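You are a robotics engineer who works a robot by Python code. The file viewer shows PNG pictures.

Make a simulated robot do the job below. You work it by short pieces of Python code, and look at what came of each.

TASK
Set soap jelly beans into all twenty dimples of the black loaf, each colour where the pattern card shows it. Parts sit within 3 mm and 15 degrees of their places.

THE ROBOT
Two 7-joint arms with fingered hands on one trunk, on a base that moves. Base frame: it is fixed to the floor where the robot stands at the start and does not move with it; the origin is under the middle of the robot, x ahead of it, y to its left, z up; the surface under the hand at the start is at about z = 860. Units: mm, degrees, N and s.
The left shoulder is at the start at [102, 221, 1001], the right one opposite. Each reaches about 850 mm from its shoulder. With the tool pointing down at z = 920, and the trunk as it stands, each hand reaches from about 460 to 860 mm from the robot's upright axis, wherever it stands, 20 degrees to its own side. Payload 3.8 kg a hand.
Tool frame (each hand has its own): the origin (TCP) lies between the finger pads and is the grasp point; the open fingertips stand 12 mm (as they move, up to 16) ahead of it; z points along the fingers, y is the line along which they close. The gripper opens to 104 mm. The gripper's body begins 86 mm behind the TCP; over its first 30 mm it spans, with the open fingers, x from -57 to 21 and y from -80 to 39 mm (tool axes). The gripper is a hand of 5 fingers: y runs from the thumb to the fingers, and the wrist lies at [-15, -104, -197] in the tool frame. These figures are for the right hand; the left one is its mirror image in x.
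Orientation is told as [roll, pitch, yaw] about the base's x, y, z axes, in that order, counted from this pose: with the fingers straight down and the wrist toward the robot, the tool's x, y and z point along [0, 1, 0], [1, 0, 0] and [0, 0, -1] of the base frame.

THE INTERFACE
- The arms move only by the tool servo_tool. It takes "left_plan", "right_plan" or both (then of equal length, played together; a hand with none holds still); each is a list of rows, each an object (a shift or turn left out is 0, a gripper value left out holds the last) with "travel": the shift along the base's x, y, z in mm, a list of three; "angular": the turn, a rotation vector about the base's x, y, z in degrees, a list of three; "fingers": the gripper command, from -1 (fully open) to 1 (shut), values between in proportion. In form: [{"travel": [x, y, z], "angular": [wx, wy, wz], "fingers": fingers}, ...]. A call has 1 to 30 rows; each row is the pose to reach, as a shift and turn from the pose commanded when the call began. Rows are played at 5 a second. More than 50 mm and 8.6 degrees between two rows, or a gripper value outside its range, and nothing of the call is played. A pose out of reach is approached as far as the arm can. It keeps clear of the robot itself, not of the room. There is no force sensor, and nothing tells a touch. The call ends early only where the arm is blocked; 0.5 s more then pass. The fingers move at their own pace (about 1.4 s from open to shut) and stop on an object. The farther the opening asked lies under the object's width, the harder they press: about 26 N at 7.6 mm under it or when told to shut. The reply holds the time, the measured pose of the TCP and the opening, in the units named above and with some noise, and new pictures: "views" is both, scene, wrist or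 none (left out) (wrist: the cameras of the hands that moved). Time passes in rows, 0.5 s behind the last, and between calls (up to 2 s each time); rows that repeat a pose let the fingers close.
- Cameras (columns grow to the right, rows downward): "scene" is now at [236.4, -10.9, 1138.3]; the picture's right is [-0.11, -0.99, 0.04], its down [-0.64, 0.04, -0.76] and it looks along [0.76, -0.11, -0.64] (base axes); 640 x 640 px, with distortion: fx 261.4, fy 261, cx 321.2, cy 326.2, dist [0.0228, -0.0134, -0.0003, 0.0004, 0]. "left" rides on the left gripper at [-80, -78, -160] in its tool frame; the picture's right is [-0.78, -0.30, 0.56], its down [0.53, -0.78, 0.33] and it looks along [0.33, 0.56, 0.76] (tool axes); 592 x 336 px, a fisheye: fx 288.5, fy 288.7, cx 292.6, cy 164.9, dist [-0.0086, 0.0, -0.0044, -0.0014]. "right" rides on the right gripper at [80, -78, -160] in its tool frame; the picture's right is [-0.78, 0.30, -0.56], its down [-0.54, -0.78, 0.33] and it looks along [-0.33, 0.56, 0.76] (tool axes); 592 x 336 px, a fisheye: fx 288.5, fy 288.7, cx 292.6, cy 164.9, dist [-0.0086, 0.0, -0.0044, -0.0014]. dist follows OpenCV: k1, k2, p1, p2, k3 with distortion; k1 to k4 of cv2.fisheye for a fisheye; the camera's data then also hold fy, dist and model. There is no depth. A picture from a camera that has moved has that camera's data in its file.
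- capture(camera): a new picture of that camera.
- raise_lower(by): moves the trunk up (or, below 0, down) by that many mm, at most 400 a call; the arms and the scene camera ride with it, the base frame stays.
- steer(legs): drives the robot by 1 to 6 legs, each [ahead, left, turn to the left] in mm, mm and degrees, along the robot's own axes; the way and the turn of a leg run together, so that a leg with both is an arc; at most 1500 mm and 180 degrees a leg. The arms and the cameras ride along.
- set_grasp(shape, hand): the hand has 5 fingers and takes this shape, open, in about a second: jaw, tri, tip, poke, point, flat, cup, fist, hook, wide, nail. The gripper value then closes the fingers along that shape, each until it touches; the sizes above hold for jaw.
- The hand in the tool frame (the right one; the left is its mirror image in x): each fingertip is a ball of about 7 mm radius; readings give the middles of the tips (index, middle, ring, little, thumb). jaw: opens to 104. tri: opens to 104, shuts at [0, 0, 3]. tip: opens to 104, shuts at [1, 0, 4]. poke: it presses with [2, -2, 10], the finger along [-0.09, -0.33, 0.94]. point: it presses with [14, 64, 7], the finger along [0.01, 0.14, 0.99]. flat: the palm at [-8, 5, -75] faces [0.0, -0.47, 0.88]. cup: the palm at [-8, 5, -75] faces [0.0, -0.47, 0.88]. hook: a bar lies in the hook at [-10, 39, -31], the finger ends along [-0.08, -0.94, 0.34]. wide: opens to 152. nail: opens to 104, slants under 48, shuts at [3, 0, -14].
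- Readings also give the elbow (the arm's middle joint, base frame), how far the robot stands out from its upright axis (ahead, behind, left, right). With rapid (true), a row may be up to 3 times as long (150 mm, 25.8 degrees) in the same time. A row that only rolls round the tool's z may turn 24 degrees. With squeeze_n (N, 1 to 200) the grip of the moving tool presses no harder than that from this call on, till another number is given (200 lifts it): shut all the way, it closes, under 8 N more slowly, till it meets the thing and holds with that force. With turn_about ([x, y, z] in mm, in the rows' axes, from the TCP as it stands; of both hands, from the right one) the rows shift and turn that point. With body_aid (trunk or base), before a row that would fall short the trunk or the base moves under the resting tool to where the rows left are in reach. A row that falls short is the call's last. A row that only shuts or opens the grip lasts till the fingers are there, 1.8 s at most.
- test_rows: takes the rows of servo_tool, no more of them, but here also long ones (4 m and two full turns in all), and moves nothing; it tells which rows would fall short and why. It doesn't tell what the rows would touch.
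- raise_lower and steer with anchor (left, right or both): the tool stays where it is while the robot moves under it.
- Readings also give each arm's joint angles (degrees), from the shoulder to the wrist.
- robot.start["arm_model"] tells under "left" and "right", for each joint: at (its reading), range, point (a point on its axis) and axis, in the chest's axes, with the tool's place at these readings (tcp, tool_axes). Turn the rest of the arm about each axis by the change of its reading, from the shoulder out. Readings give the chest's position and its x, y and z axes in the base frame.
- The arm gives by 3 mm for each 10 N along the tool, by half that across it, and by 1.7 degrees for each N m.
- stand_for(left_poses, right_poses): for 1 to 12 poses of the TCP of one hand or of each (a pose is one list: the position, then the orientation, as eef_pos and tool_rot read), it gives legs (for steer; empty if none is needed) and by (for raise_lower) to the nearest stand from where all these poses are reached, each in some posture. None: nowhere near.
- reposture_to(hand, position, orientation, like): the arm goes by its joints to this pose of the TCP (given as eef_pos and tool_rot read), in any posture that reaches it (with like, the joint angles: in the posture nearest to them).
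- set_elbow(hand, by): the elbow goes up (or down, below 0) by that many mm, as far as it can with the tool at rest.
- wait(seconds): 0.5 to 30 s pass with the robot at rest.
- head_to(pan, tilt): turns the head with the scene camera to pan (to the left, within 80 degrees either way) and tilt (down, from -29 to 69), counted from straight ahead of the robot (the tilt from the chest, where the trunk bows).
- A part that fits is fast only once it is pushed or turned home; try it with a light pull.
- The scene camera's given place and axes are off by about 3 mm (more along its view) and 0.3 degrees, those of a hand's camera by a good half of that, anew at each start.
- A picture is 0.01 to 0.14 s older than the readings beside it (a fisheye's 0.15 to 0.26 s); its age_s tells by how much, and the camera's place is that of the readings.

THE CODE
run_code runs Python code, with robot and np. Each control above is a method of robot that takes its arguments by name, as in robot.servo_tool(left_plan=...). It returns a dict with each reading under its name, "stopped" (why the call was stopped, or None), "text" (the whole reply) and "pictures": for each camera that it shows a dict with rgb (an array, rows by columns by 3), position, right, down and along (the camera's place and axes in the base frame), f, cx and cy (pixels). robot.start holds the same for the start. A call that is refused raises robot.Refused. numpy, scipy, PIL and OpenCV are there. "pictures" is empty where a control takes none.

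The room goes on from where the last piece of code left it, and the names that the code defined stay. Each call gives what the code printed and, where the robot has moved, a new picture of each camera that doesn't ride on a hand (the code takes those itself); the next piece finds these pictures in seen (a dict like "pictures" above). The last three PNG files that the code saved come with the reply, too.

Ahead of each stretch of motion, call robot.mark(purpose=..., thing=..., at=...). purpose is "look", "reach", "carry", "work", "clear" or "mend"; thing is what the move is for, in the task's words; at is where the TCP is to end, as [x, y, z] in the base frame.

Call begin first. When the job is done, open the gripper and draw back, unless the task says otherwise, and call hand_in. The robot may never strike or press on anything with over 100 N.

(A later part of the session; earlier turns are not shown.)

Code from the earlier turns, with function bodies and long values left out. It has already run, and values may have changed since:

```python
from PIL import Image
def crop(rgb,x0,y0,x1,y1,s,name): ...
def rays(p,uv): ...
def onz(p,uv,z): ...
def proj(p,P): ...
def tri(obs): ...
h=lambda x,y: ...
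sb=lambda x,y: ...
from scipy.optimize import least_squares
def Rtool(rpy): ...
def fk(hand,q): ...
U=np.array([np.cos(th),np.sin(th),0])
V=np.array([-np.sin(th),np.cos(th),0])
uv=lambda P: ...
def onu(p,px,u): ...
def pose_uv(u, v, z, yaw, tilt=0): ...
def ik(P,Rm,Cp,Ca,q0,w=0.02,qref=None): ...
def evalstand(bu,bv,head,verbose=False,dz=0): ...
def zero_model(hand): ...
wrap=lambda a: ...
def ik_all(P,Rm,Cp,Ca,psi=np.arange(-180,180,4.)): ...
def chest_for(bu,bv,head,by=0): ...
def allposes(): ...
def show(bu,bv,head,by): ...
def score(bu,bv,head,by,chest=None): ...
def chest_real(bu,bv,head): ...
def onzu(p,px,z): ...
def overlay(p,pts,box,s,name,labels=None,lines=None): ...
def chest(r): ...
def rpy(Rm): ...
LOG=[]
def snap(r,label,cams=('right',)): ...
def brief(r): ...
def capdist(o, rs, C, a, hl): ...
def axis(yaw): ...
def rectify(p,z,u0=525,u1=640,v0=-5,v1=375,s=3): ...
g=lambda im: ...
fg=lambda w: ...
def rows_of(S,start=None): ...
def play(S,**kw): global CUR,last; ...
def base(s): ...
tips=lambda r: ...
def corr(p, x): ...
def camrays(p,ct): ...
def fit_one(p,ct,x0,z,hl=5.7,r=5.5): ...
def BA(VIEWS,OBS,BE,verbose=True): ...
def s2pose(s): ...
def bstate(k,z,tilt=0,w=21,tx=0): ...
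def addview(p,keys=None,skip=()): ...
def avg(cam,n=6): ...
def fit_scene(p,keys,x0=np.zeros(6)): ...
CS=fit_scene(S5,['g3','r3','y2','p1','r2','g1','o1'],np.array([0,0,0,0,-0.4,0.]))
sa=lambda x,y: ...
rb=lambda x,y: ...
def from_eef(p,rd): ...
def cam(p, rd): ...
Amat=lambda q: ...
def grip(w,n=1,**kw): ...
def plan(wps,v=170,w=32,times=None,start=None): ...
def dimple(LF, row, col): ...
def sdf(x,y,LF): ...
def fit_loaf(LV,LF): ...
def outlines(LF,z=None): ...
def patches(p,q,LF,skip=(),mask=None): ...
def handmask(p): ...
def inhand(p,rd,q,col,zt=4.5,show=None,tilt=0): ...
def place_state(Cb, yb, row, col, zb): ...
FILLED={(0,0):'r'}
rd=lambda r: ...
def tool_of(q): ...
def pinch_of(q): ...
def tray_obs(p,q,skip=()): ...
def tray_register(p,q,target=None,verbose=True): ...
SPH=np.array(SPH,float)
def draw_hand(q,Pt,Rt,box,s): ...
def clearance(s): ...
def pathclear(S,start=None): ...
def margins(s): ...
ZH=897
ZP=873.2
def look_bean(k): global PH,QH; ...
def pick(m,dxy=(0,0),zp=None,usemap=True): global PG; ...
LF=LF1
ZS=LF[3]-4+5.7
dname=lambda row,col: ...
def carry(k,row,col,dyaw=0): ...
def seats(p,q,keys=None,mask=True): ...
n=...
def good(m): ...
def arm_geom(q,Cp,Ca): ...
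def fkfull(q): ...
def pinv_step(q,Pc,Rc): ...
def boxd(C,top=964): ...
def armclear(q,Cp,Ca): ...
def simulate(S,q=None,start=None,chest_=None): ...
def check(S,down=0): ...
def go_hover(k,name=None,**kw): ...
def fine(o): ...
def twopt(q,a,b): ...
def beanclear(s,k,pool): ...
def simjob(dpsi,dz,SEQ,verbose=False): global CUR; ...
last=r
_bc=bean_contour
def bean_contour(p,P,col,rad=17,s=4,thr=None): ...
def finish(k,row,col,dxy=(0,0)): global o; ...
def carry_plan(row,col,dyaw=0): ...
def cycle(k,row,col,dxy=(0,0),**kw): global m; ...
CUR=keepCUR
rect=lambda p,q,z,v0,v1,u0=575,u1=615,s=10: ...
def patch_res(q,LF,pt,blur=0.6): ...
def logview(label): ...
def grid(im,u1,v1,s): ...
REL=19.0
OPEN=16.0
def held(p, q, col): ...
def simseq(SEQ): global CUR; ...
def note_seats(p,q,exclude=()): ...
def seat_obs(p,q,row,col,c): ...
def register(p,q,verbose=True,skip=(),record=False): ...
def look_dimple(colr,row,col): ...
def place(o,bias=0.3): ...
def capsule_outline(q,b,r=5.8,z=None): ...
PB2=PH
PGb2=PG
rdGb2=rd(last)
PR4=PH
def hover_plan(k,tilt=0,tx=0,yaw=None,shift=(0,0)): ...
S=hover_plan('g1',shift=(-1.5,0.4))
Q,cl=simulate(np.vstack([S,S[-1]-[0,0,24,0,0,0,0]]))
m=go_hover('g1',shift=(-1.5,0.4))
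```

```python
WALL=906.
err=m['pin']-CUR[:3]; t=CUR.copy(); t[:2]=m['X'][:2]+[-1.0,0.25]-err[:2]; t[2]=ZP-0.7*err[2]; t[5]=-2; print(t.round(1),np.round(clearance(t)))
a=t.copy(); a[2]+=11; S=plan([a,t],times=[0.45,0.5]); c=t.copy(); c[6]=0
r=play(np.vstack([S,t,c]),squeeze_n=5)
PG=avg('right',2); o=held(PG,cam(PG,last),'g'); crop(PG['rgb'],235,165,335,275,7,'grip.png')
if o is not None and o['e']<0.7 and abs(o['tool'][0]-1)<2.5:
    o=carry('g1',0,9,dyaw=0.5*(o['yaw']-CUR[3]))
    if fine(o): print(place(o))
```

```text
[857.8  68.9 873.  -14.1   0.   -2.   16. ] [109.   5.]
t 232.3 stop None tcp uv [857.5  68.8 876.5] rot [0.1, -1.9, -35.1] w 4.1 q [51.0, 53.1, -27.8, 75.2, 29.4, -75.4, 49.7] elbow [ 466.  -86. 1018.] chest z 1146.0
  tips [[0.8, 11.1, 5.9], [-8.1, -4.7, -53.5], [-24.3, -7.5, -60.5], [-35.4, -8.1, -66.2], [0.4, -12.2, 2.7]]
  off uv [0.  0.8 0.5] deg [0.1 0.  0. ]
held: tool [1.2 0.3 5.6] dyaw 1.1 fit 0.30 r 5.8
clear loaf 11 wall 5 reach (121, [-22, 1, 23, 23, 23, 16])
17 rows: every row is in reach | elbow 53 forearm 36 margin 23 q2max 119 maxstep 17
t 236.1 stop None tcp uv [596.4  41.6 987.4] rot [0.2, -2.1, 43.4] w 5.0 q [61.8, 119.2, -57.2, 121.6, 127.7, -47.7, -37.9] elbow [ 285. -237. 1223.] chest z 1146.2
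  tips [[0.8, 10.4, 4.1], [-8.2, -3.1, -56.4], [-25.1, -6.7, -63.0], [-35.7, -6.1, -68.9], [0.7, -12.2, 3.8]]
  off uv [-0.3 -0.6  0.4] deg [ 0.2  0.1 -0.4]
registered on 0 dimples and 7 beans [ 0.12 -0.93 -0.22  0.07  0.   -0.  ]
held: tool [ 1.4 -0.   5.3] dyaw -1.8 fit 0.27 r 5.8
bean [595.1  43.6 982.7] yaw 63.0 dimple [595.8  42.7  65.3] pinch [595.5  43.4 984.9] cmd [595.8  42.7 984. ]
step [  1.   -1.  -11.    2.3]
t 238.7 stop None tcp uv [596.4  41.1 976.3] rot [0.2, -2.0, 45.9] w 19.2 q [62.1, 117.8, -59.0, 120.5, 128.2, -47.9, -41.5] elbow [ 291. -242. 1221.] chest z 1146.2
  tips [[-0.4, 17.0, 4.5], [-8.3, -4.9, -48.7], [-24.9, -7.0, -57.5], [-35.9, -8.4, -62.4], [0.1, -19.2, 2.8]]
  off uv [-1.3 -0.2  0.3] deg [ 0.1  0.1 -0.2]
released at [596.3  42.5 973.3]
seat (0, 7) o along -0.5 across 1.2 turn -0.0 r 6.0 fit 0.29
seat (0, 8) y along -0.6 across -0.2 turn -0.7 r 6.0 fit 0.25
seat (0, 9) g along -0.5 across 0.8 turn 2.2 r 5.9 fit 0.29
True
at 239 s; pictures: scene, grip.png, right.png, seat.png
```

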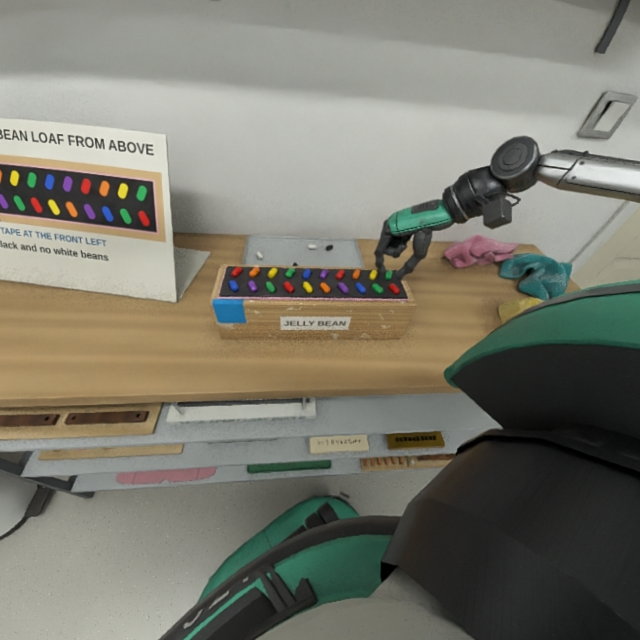

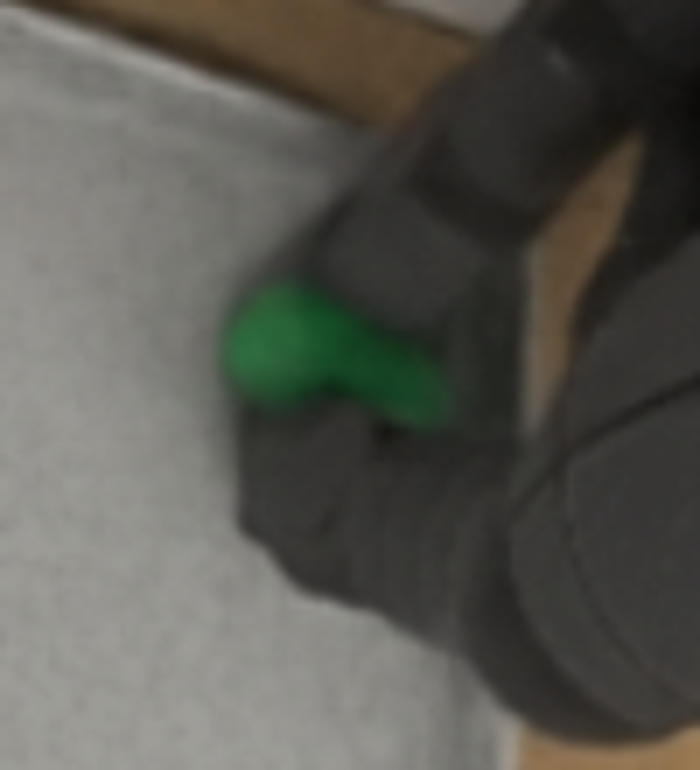

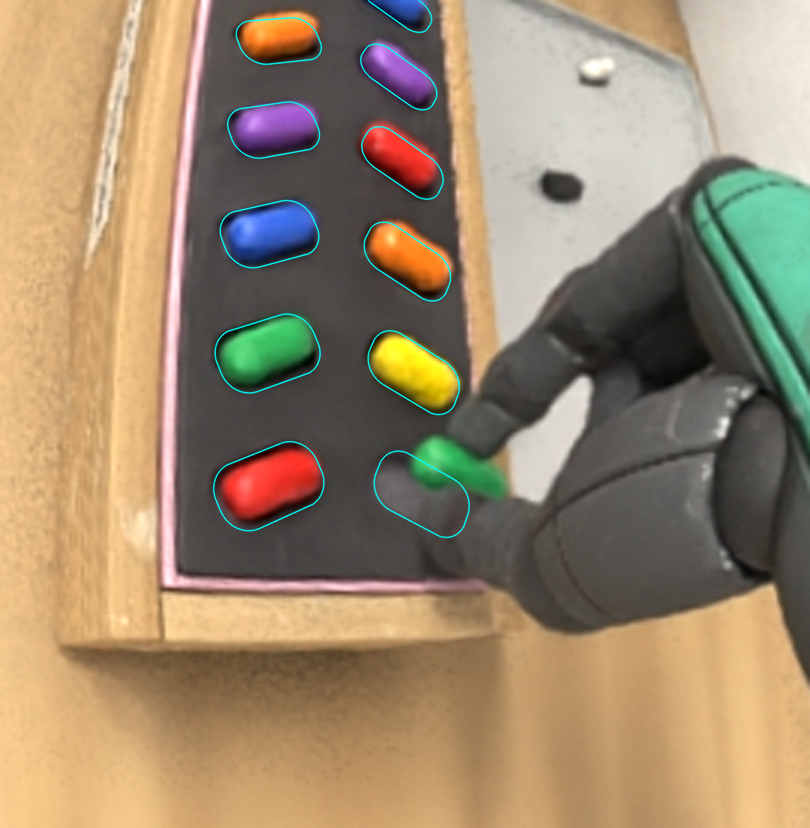

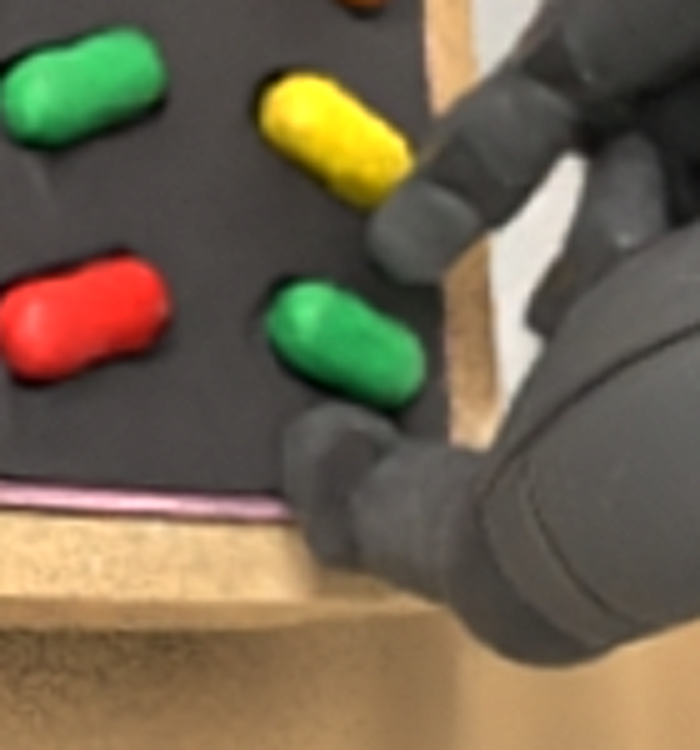

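```python
ORDER=[(0,c) for c in range(9)]+[(1,c) for c in range(10)]+[(0,9)]
VW=[]
for lab,c,q_,d in LOG:
    if c!='right': continue
    w=lab.split()
    if w[0] in('over','set') and w[1] in '01': n=ORDER.index((int(w[1]),int(w[2])))
    elif lab=='hover b3': n=4
    elif lab=='hover b2': n=16
    elif lab=='hover r4': n=18
    elif lab=='hover p3': n=15
    else: continue
    if w[0]=='set' and n<19: continue
    if w[0]=='set': n=20
    if n>=4 and (not VW or VW[-1][0]!=lab): VW.append((lab,q_,cam(q_,d),n))
VW.append(('grip b2',PGb2,cam(PGb2,rdGb2),16))
def gather(VW):
    OB=[];PTs=[]
    for i,(lab,p,q,n) in enumerate(VW):
        for key in ORDER[:n]:
            ob=seat_obs(p,q,*key,FILLED[key]) if not lab.startswith(('hover','grip')) else None
            if lab.startswith(('hover','grip')):
                u,v,a=dimple(LF,*key); C=u*U+v*V+[0,0,ZS]
                if (C-q['position'])@q['along']>0.4*np.linalg.norm(C-q['position']):
                    ct=_bc(q,C,FILLED[key],rad=20)
                    if ct is not None and ct.min()>1 and ct[:,0].max()<590 and ct[:,1].max()<334:
                        x,e=fit_one(q,ct,[*C,a+90],ZS,6.0,5.8); ob=(ct,x,e)
            if ob is not None and ob[2]<0.5 and len(ob[0])>=46 and np.linalg.norm(np.r_[ob[1][:2],ZS]-q['position'])<290: OB.append((i,key,camrays(p,ob[0][::2])))
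        PTs.append(patches(p,q,LF,skip=set(ORDER[:n+1]) if lab.startswith('over') else set(ORDER[:n]),mask=handmask(p))[:6])
    return OB,PTs
OB,PTs=gather(VW); print([(v[0],sum(o[0]==i for o in OB),len(PTs[i])) for i,v in enumerate(VW)])
from scipy.sparse import lil_matrix
def solve(VW,OB,PTs):
    nv=len(VW); bi={k:i for i,k in enumerate(ORDER)}
    def blocks(x):
        vw=x[:7*nv].reshape(nv,7); b=x[7*nv:].reshape(20,5); cams=[corr(v[2],c[:6]) for v,c in zip(VW,vw)]; out=[]
        for i in range(nv):
            out.append((np.concatenate([vw[i,:3]/1.0,vw[i,3:6]/0.12]+[patch_res(cams[i],LF,pt)*0.7 for pt in PTs[i]]),i,None))
        for k,j in bi.items(): out.append((b[j]/[5,5,3,15,15],None,j))
        for i,k,cr in OB:
            u,v,a=dimple(LF,*k); al,ac,dz,tn,pt=b[bi[k]]; e1=axis(a-90+0); e1=np.cos(np.radians(a))*U+np.sin(np.radians(a))*V; e2=np.cross([0,0,1],e1)
            C=u*U+v*V+[0,0,ZS+dz]+al*e1+ac*e2; ax=(np.cos(np.radians(tn))*e1+np.sin(np.radians(tn))*e2)*np.cos(np.radians(pt))+[0,0,np.sin(np.radians(pt))]
            q=cams[i]; e=capdist(q['position'],cr@Amat(q).T,C,ax,5.8)-5.9-vw[i,6]; out.append(((e-0.7*e.mean())/(0.3+np.linalg.norm(C-q['position'])/400),i,bi[k]))
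        return out
    x0=np.zeros(7*nv+100); B=blocks(x0); sp=lil_matrix((sum(len(b[0]) for b in B),len(x0)),dtype=int); r0=0
    for res,i,j in B:
        if i is not None: sp[r0:r0+len(res),7*i:7*i+7]=1
        if j is not None: sp[r0:r0+len(res),7*nv+5*j:7*nv+5*j+5]=1
        r0+=len(res)
    s=least_squares(lambda x:np.concatenate([b[0] for b in blocks(x)]),x0,jac_sparsity=sp,x_scale=np.r_[np.tile([1,1,1,.1,.1,.1,.3],nv),np.tile([1,1,1,3,3],20)],max_nfev=25)
    b=s.x[7*nv:].reshape(20,5)
    for k in sorted(bi): print(k,FILLED[k],'views',sum(o[1]==k for o in OB),'along %.1f across %.1f dz %.1f turn %.1f pitch %.1f'%tuple(b[bi[k]]))
    return s.x[:7*nv].reshape(nv,7),b
vwc,bsol=solve(VW,OB,PTs)
i=[v[0] for v in VW].index('hover r4'); crop(np.clip(PR4['rgb']*1.5,0,255).astype(np.uint8),150,20,350,115,6,'a.png')
crop(np.clip(PB2['rgb']*1.5,0,255).astype(np.uint8),110,10,230,300,4,'b.png')
```

```text
[('hover b3', 2, 2), ('over 0 4', 4, 6), ('over 0 5', 5, 6), ('over 0 6', 5, 6), ('over 0 7', 5, 6), ('over 0 8', 5, 6), ('over 1 0', 1, 3), ('over 1 1', 1, 3), ('over 1 2', 1, 3), ('over 1 3', 2, 3), ('over 1 4', 1, 3), ('over 1 5', 1, 3), ('hover p3', 2, 3), ('over 1 6', 1, 3), ('hover b2', 9, 1), ('over 1 7', 1, 2), ('over 1 8', 0, 2), ('hover r4', 9, 0), ('over 1 9', 0, 0), ('over 0 9', 10, 0), ('set 0 9', 9, 0), ('grip b2', 7, 1)]
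(0, 0) r views 4 along -0.8 across -0.7 dz 1.2 turn 0.3 pitch 0.2
(0, 1) o views 5 along -1.5 across 0.2 dz 0.9 turn -2.2 pitch 1.6
(0, 2) y views 6 along -1.2 across -1.6 dz 1.2 turn 0.7 pitch 1.9
(0, 3) g views 7 along -1.0 across -1.0 dz 0.6 turn -1.0 pitch 1.9
(0, 4) b views 10 along -2.9 across -1.0 dz 1.0 turn 3.9 pitch 0.5
(0, 5) p views 10 along -1.5 across -1.0 dz 0.5 turn -3.4 pitch 0.6
(0, 6) r views 8 along -2.4 across -0.0 dz 0.4 turn 0.4 pitch -0.5
(0, 7) o views 8 along -0.4 across 1.0 dz 0.3 turn 0.9 pitch -0.7
(0, 8) y views 4 along -0.5 across -0.5 dz 0.1 turn -0.6 pitch -1.7
(0, 9) g views 0 along 0.0 across 0.0 dz 0.0 turn 0.0 pitch 0.0
(1, 0) b views 0 along 0.0 across 0.0 dz 0.0 turn 0.0 pitch 0.0
(1, 1) p views 0 along 0.0 across 0.0 dz 0.0 turn 0.0 pitch 0.0
(1, 2) g views 0 along 0.0 across 0.0 dz 0.0 turn 0.0 pitch 0.0
(1, 3) r views 1 along -0.5 across 1.1 dz 0.9 turn -0.3 pitch 5.3
(1, 4) y views 4 along -0.3 across -0.2 dz 0.8 turn -4.2 pitch 5.8
(1, 5) o views 4 along -0.1 across 1.5 dz -0.0 turn 1.0 pitch 4.4
(1, 6) p views 4 along -0.2 across -0.1 dz 0.4 turn 0.1 pitch 2.2
(1, 7) b views 2 along -0.3 across -0.0 dz 0.4 turn -1.3 pitch 2.9
(1, 8) g views 2 along -0.7 across 0.8 dz 0.2 turn 3.9 pitch -0.5
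(1, 9) r views 2 along 0.1 across 0.3 dz 0.4 turn -2.0 pitch 2.9
at 239 s; pictures: a.png, b.png
```

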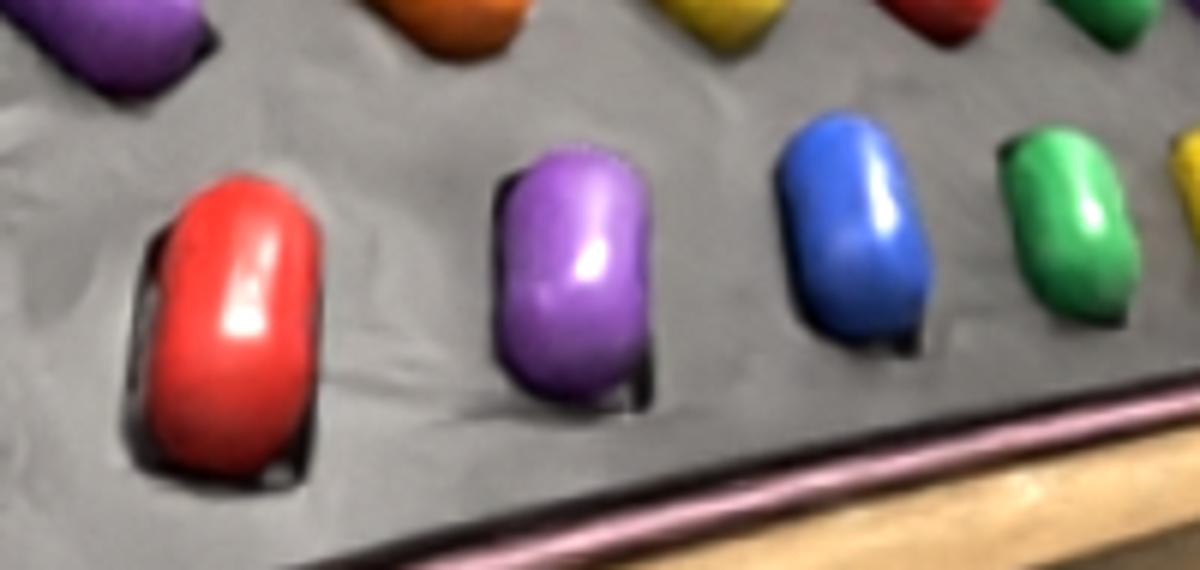

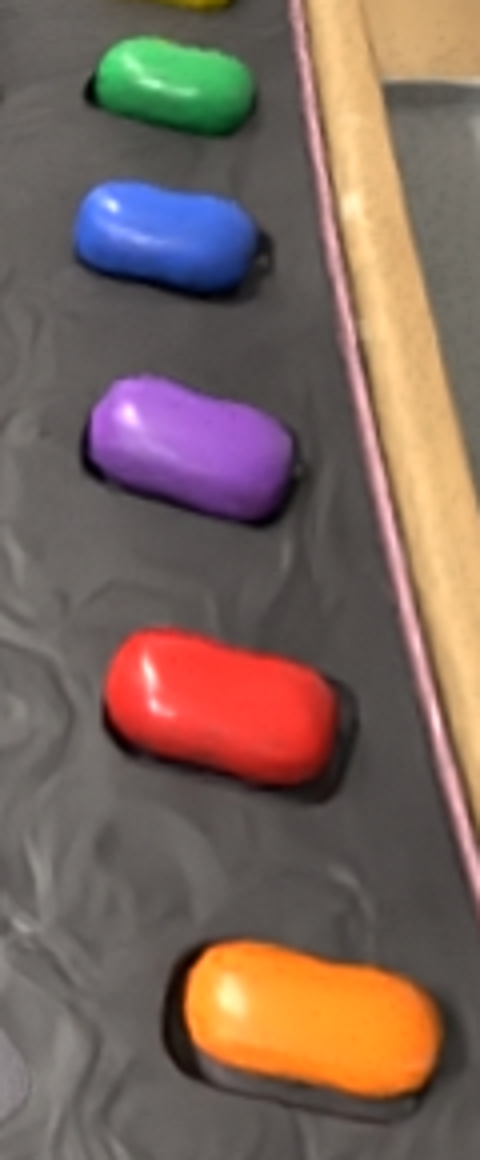

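```python
c=CUR.copy(); up=c.copy(); up[2]+=18
S=plan([up,[590,38,1030,60,0,0,REL],[560,20,1100,48,0,0,104]],times=[0.5,0,1.0],v=170)
print(pathclear(S).min(0).round())
if check(S):
    robot.mark(purpose='clear',thing='finished jelly bean loaf',at=base(S[-1]))
    r=play(np.vstack([S,S[-1:]]))
    PF=avg('right',4); SF=avg('scene',4); crop(PF['rgb'],0,0,592,336,2,'right.png')
    QF=cam(PF,last); res=seats(PF,QF,mask=False)
    Image.fromarray(np.vstack([rectify(QF,ZS+1,515,635,0,375,3.2),rectify(corr(SF,CS),ZS+1,515,635,0,375,3.2)])).save('a.png')
```

```text
[  1. 245.]
9 rows: every row is in reach | elbow 359 forearm 181 margin 14 q2max 133 maxstep 10
t 241.0 stop None tcp uv [ 560.1   19.2 1103.5] rot [-0.1, -0.1, 27.2] w 98.6 q [64.6, 133.5, -41.0, 125.9, 131.4, -58.0, -16.6] elbow [ 213. -232. 1264.] chest z 1146.2
  tips [[0.1, 58.6, 2.1], [-9.0, -4.2, -46.5], [-24.9, -7.6, -55.0], [-35.9, -8.4, -62.4], [0.4, -60.5, 2.8]]
  off uv [-0.6 -0.1  0.5] deg [-0.  -0.1  0.2]
seat (0, 0) r along -1.2 across 0.6 turn 1.1 r 5.9 fit 0.33
seat (0, 1) o along -1.4 across 0.7 turn -0.6 r 5.9 fit 0.43
seat (0, 2) y along -1.3 across -0.4 turn 4.7 r 6.0 fit 0.41
seat (0, 3) g along -1.2 across -0.3 turn 2.2 r 5.7 fit 0.41
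seat (0, 4) b along -2.8 across 0.3 turn 5.2 r 6.3 fit 0.41
seat (0, 5) p along -1.4 across -0.1 turn -1.8 r 5.9 fit 0.24
seat (0, 6) r along -2.3 across 0.4 turn 0.1 r 6.3 fit 0.34
seat (0, 7) o along -0.2 across 1.3 turn 1.0 r 6.3 fit 0.30
seat (0, 8) y along -0.4 across -0.2 turn -2.1 r 6.3 fit 0.33
seat (1, 0) b along 0.1 across 0.6 turn 0.5 r 6.0 fit 0.38
seat (1, 1) p along -0.1 across 1.1 turn -3.1 r 5.7 fit 0.56
seat (1, 2) g along -0.9 across 2.7 turn -0.4 r 5.7 fit 0.37
seat (1, 3) r along 0.1 across 2.2 turn 4.1 r 5.9 fit 0.27
seat (1, 4) y along 0.2 across 0.6 turn 0.8 r 5.9 fit 0.38
seat (1, 5) o along 0.2 across 1.7 turn 4.0 r 6.1 fit 0.28
seat (1, 6) p along 0.4 across 0.5 turn -0.2 r 5.9 fit 0.37
seat (1, 7) b along -0.3 across 0.3 turn -1.9 r 6.4 fit 0.37
seat (1, 8) g along -0.7 across 1.0 turn 3.8 r 5.8 fit 0.28
seat (1, 9) r along 0.3 across 0.5 turn -2.0 r 6.2 fit 0.34
seat (0, 9) g along -0.5 across 0.7 turn 1.0 r 5.9 fit 0.33
at 241 s; pictures: scene, right.png, a.png
```

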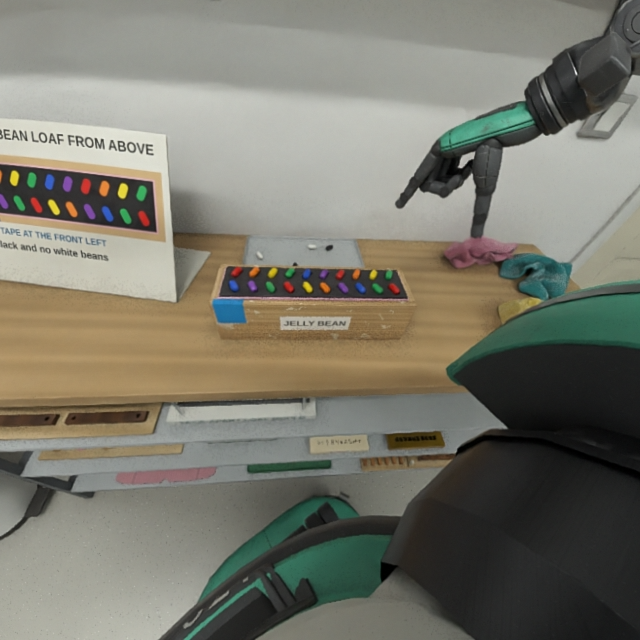

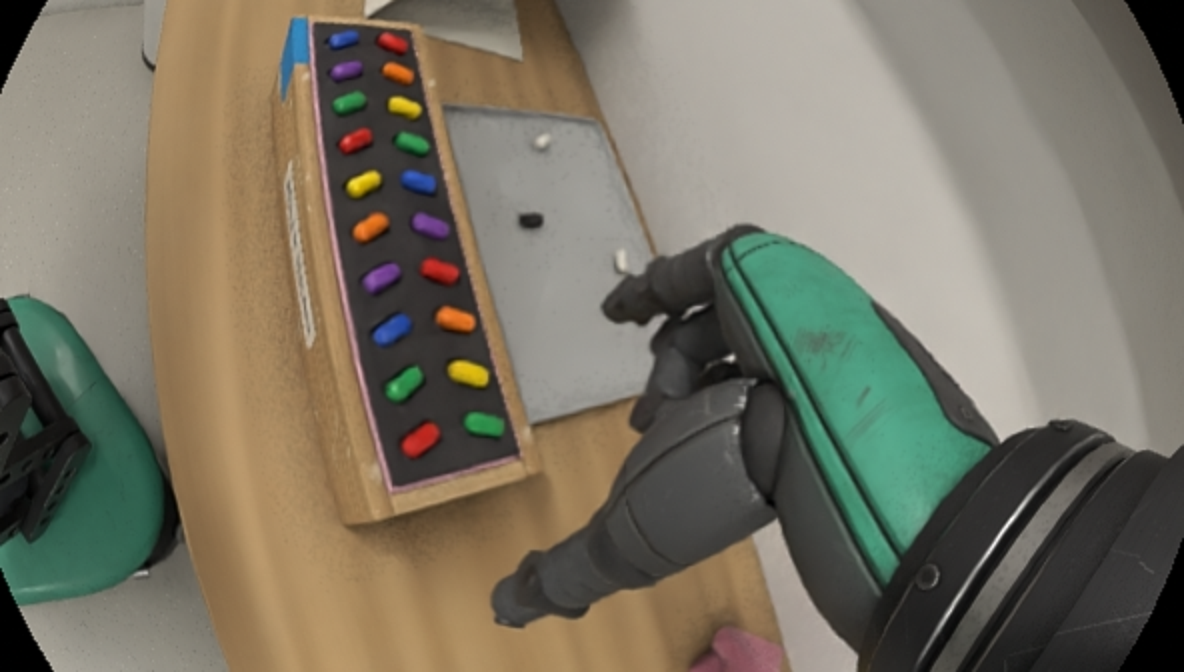

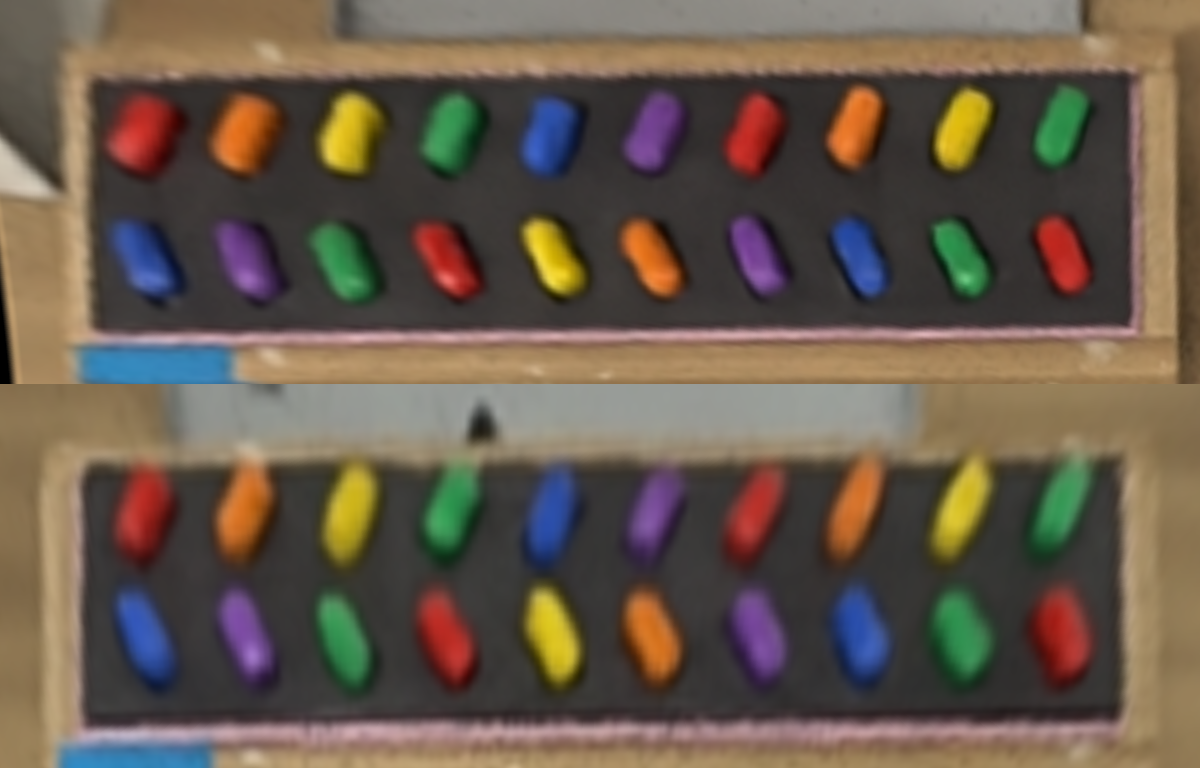

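```python
i=[v[0] for v in VW].index('hover r4'); j=[v[0] for v in VW].index('hover b2')
cams=[corr(VW[i][2],vwc[i,:6]),corr(VW[j][2],vwc[j,:6]),QF,corr(SF,CS)]
for key in [(1,0),(1,1),(1,2),(1,3),(1,4)]:
    u,v,a=dimple(LF,*key); C=u*U+v*V+[0,0,ZS]; s_=''
    for q in cams:
        ct=bean_contour(q,C,FILLED[key])
        if ct is None: s_+=' | -'; continue
        x,e=fit_one(q,ct,[*C,a+90],ZS,6.0,5.8); d=uv([x[0],x[1],0])[:2]-[u,v]; ca,sn=np.cos(np.radians(a)),np.sin(np.radians(a))
        s_+=' | %.1f %.1f (%.1f)'%(d[0]*ca+d[1]*sn,-d[0]*sn+d[1]*ca,e)
    print(key,s_)
crop(np.clip(PR4['rgb']*1.5,0,255).astype(np.uint8),235,0,415,80,7,'a.png')
LFin=avg('left',4); crop(np.clip(LFin['rgb']*1.4,0,255).astype(np.uint8),512,30,592,225,5,'b.png')
```

```text
(1, 0)  | -1.4 2.3 (1.4) | - | 0.1 0.6 (0.4) | 2.0 -0.6 (0.4)
(1, 1)  | -0.8 3.6 (0.8) | - | -0.1 1.1 (0.6) | 2.3 -0.5 (0.4)
(1, 2)  | -1.3 4.0 (0.6) | -1.4 2.1 (1.8) | -0.9 2.7 (0.4) | 1.2 1.6 (0.6)
(1, 3)  | -0.9 2.9 (0.5) | -0.2 2.3 (0.3) | 0.1 2.2 (0.3) | 1.9 0.9 (0.3)
(1, 4)  | -0.4 1.1 (0.6) | -0.1 0.6 (0.3) | 0.2 0.6 (0.4) | 1.7 -0.7 (0.4)
at 241 s; pictures: a.png, b.png
```

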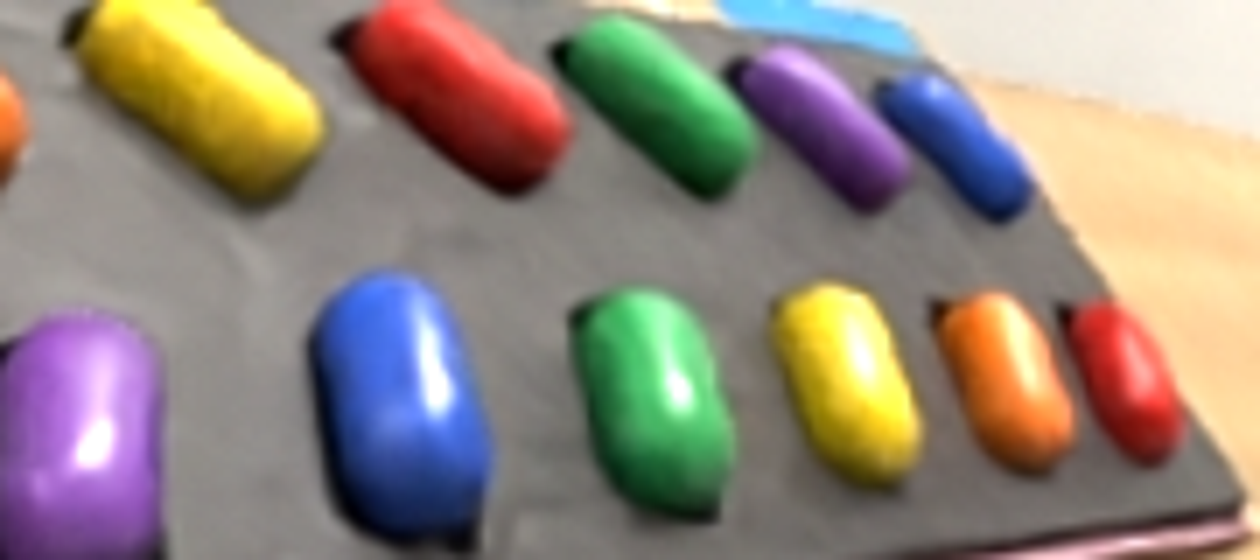

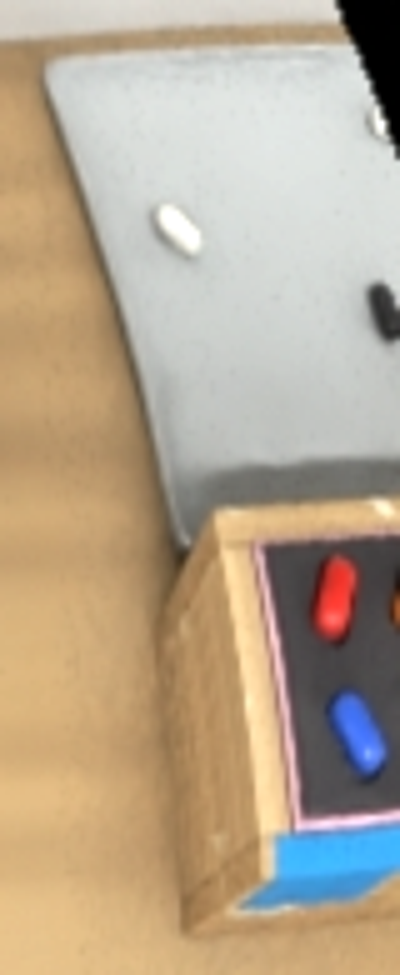

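Request:
hand_in()

```text
Handed in.
```

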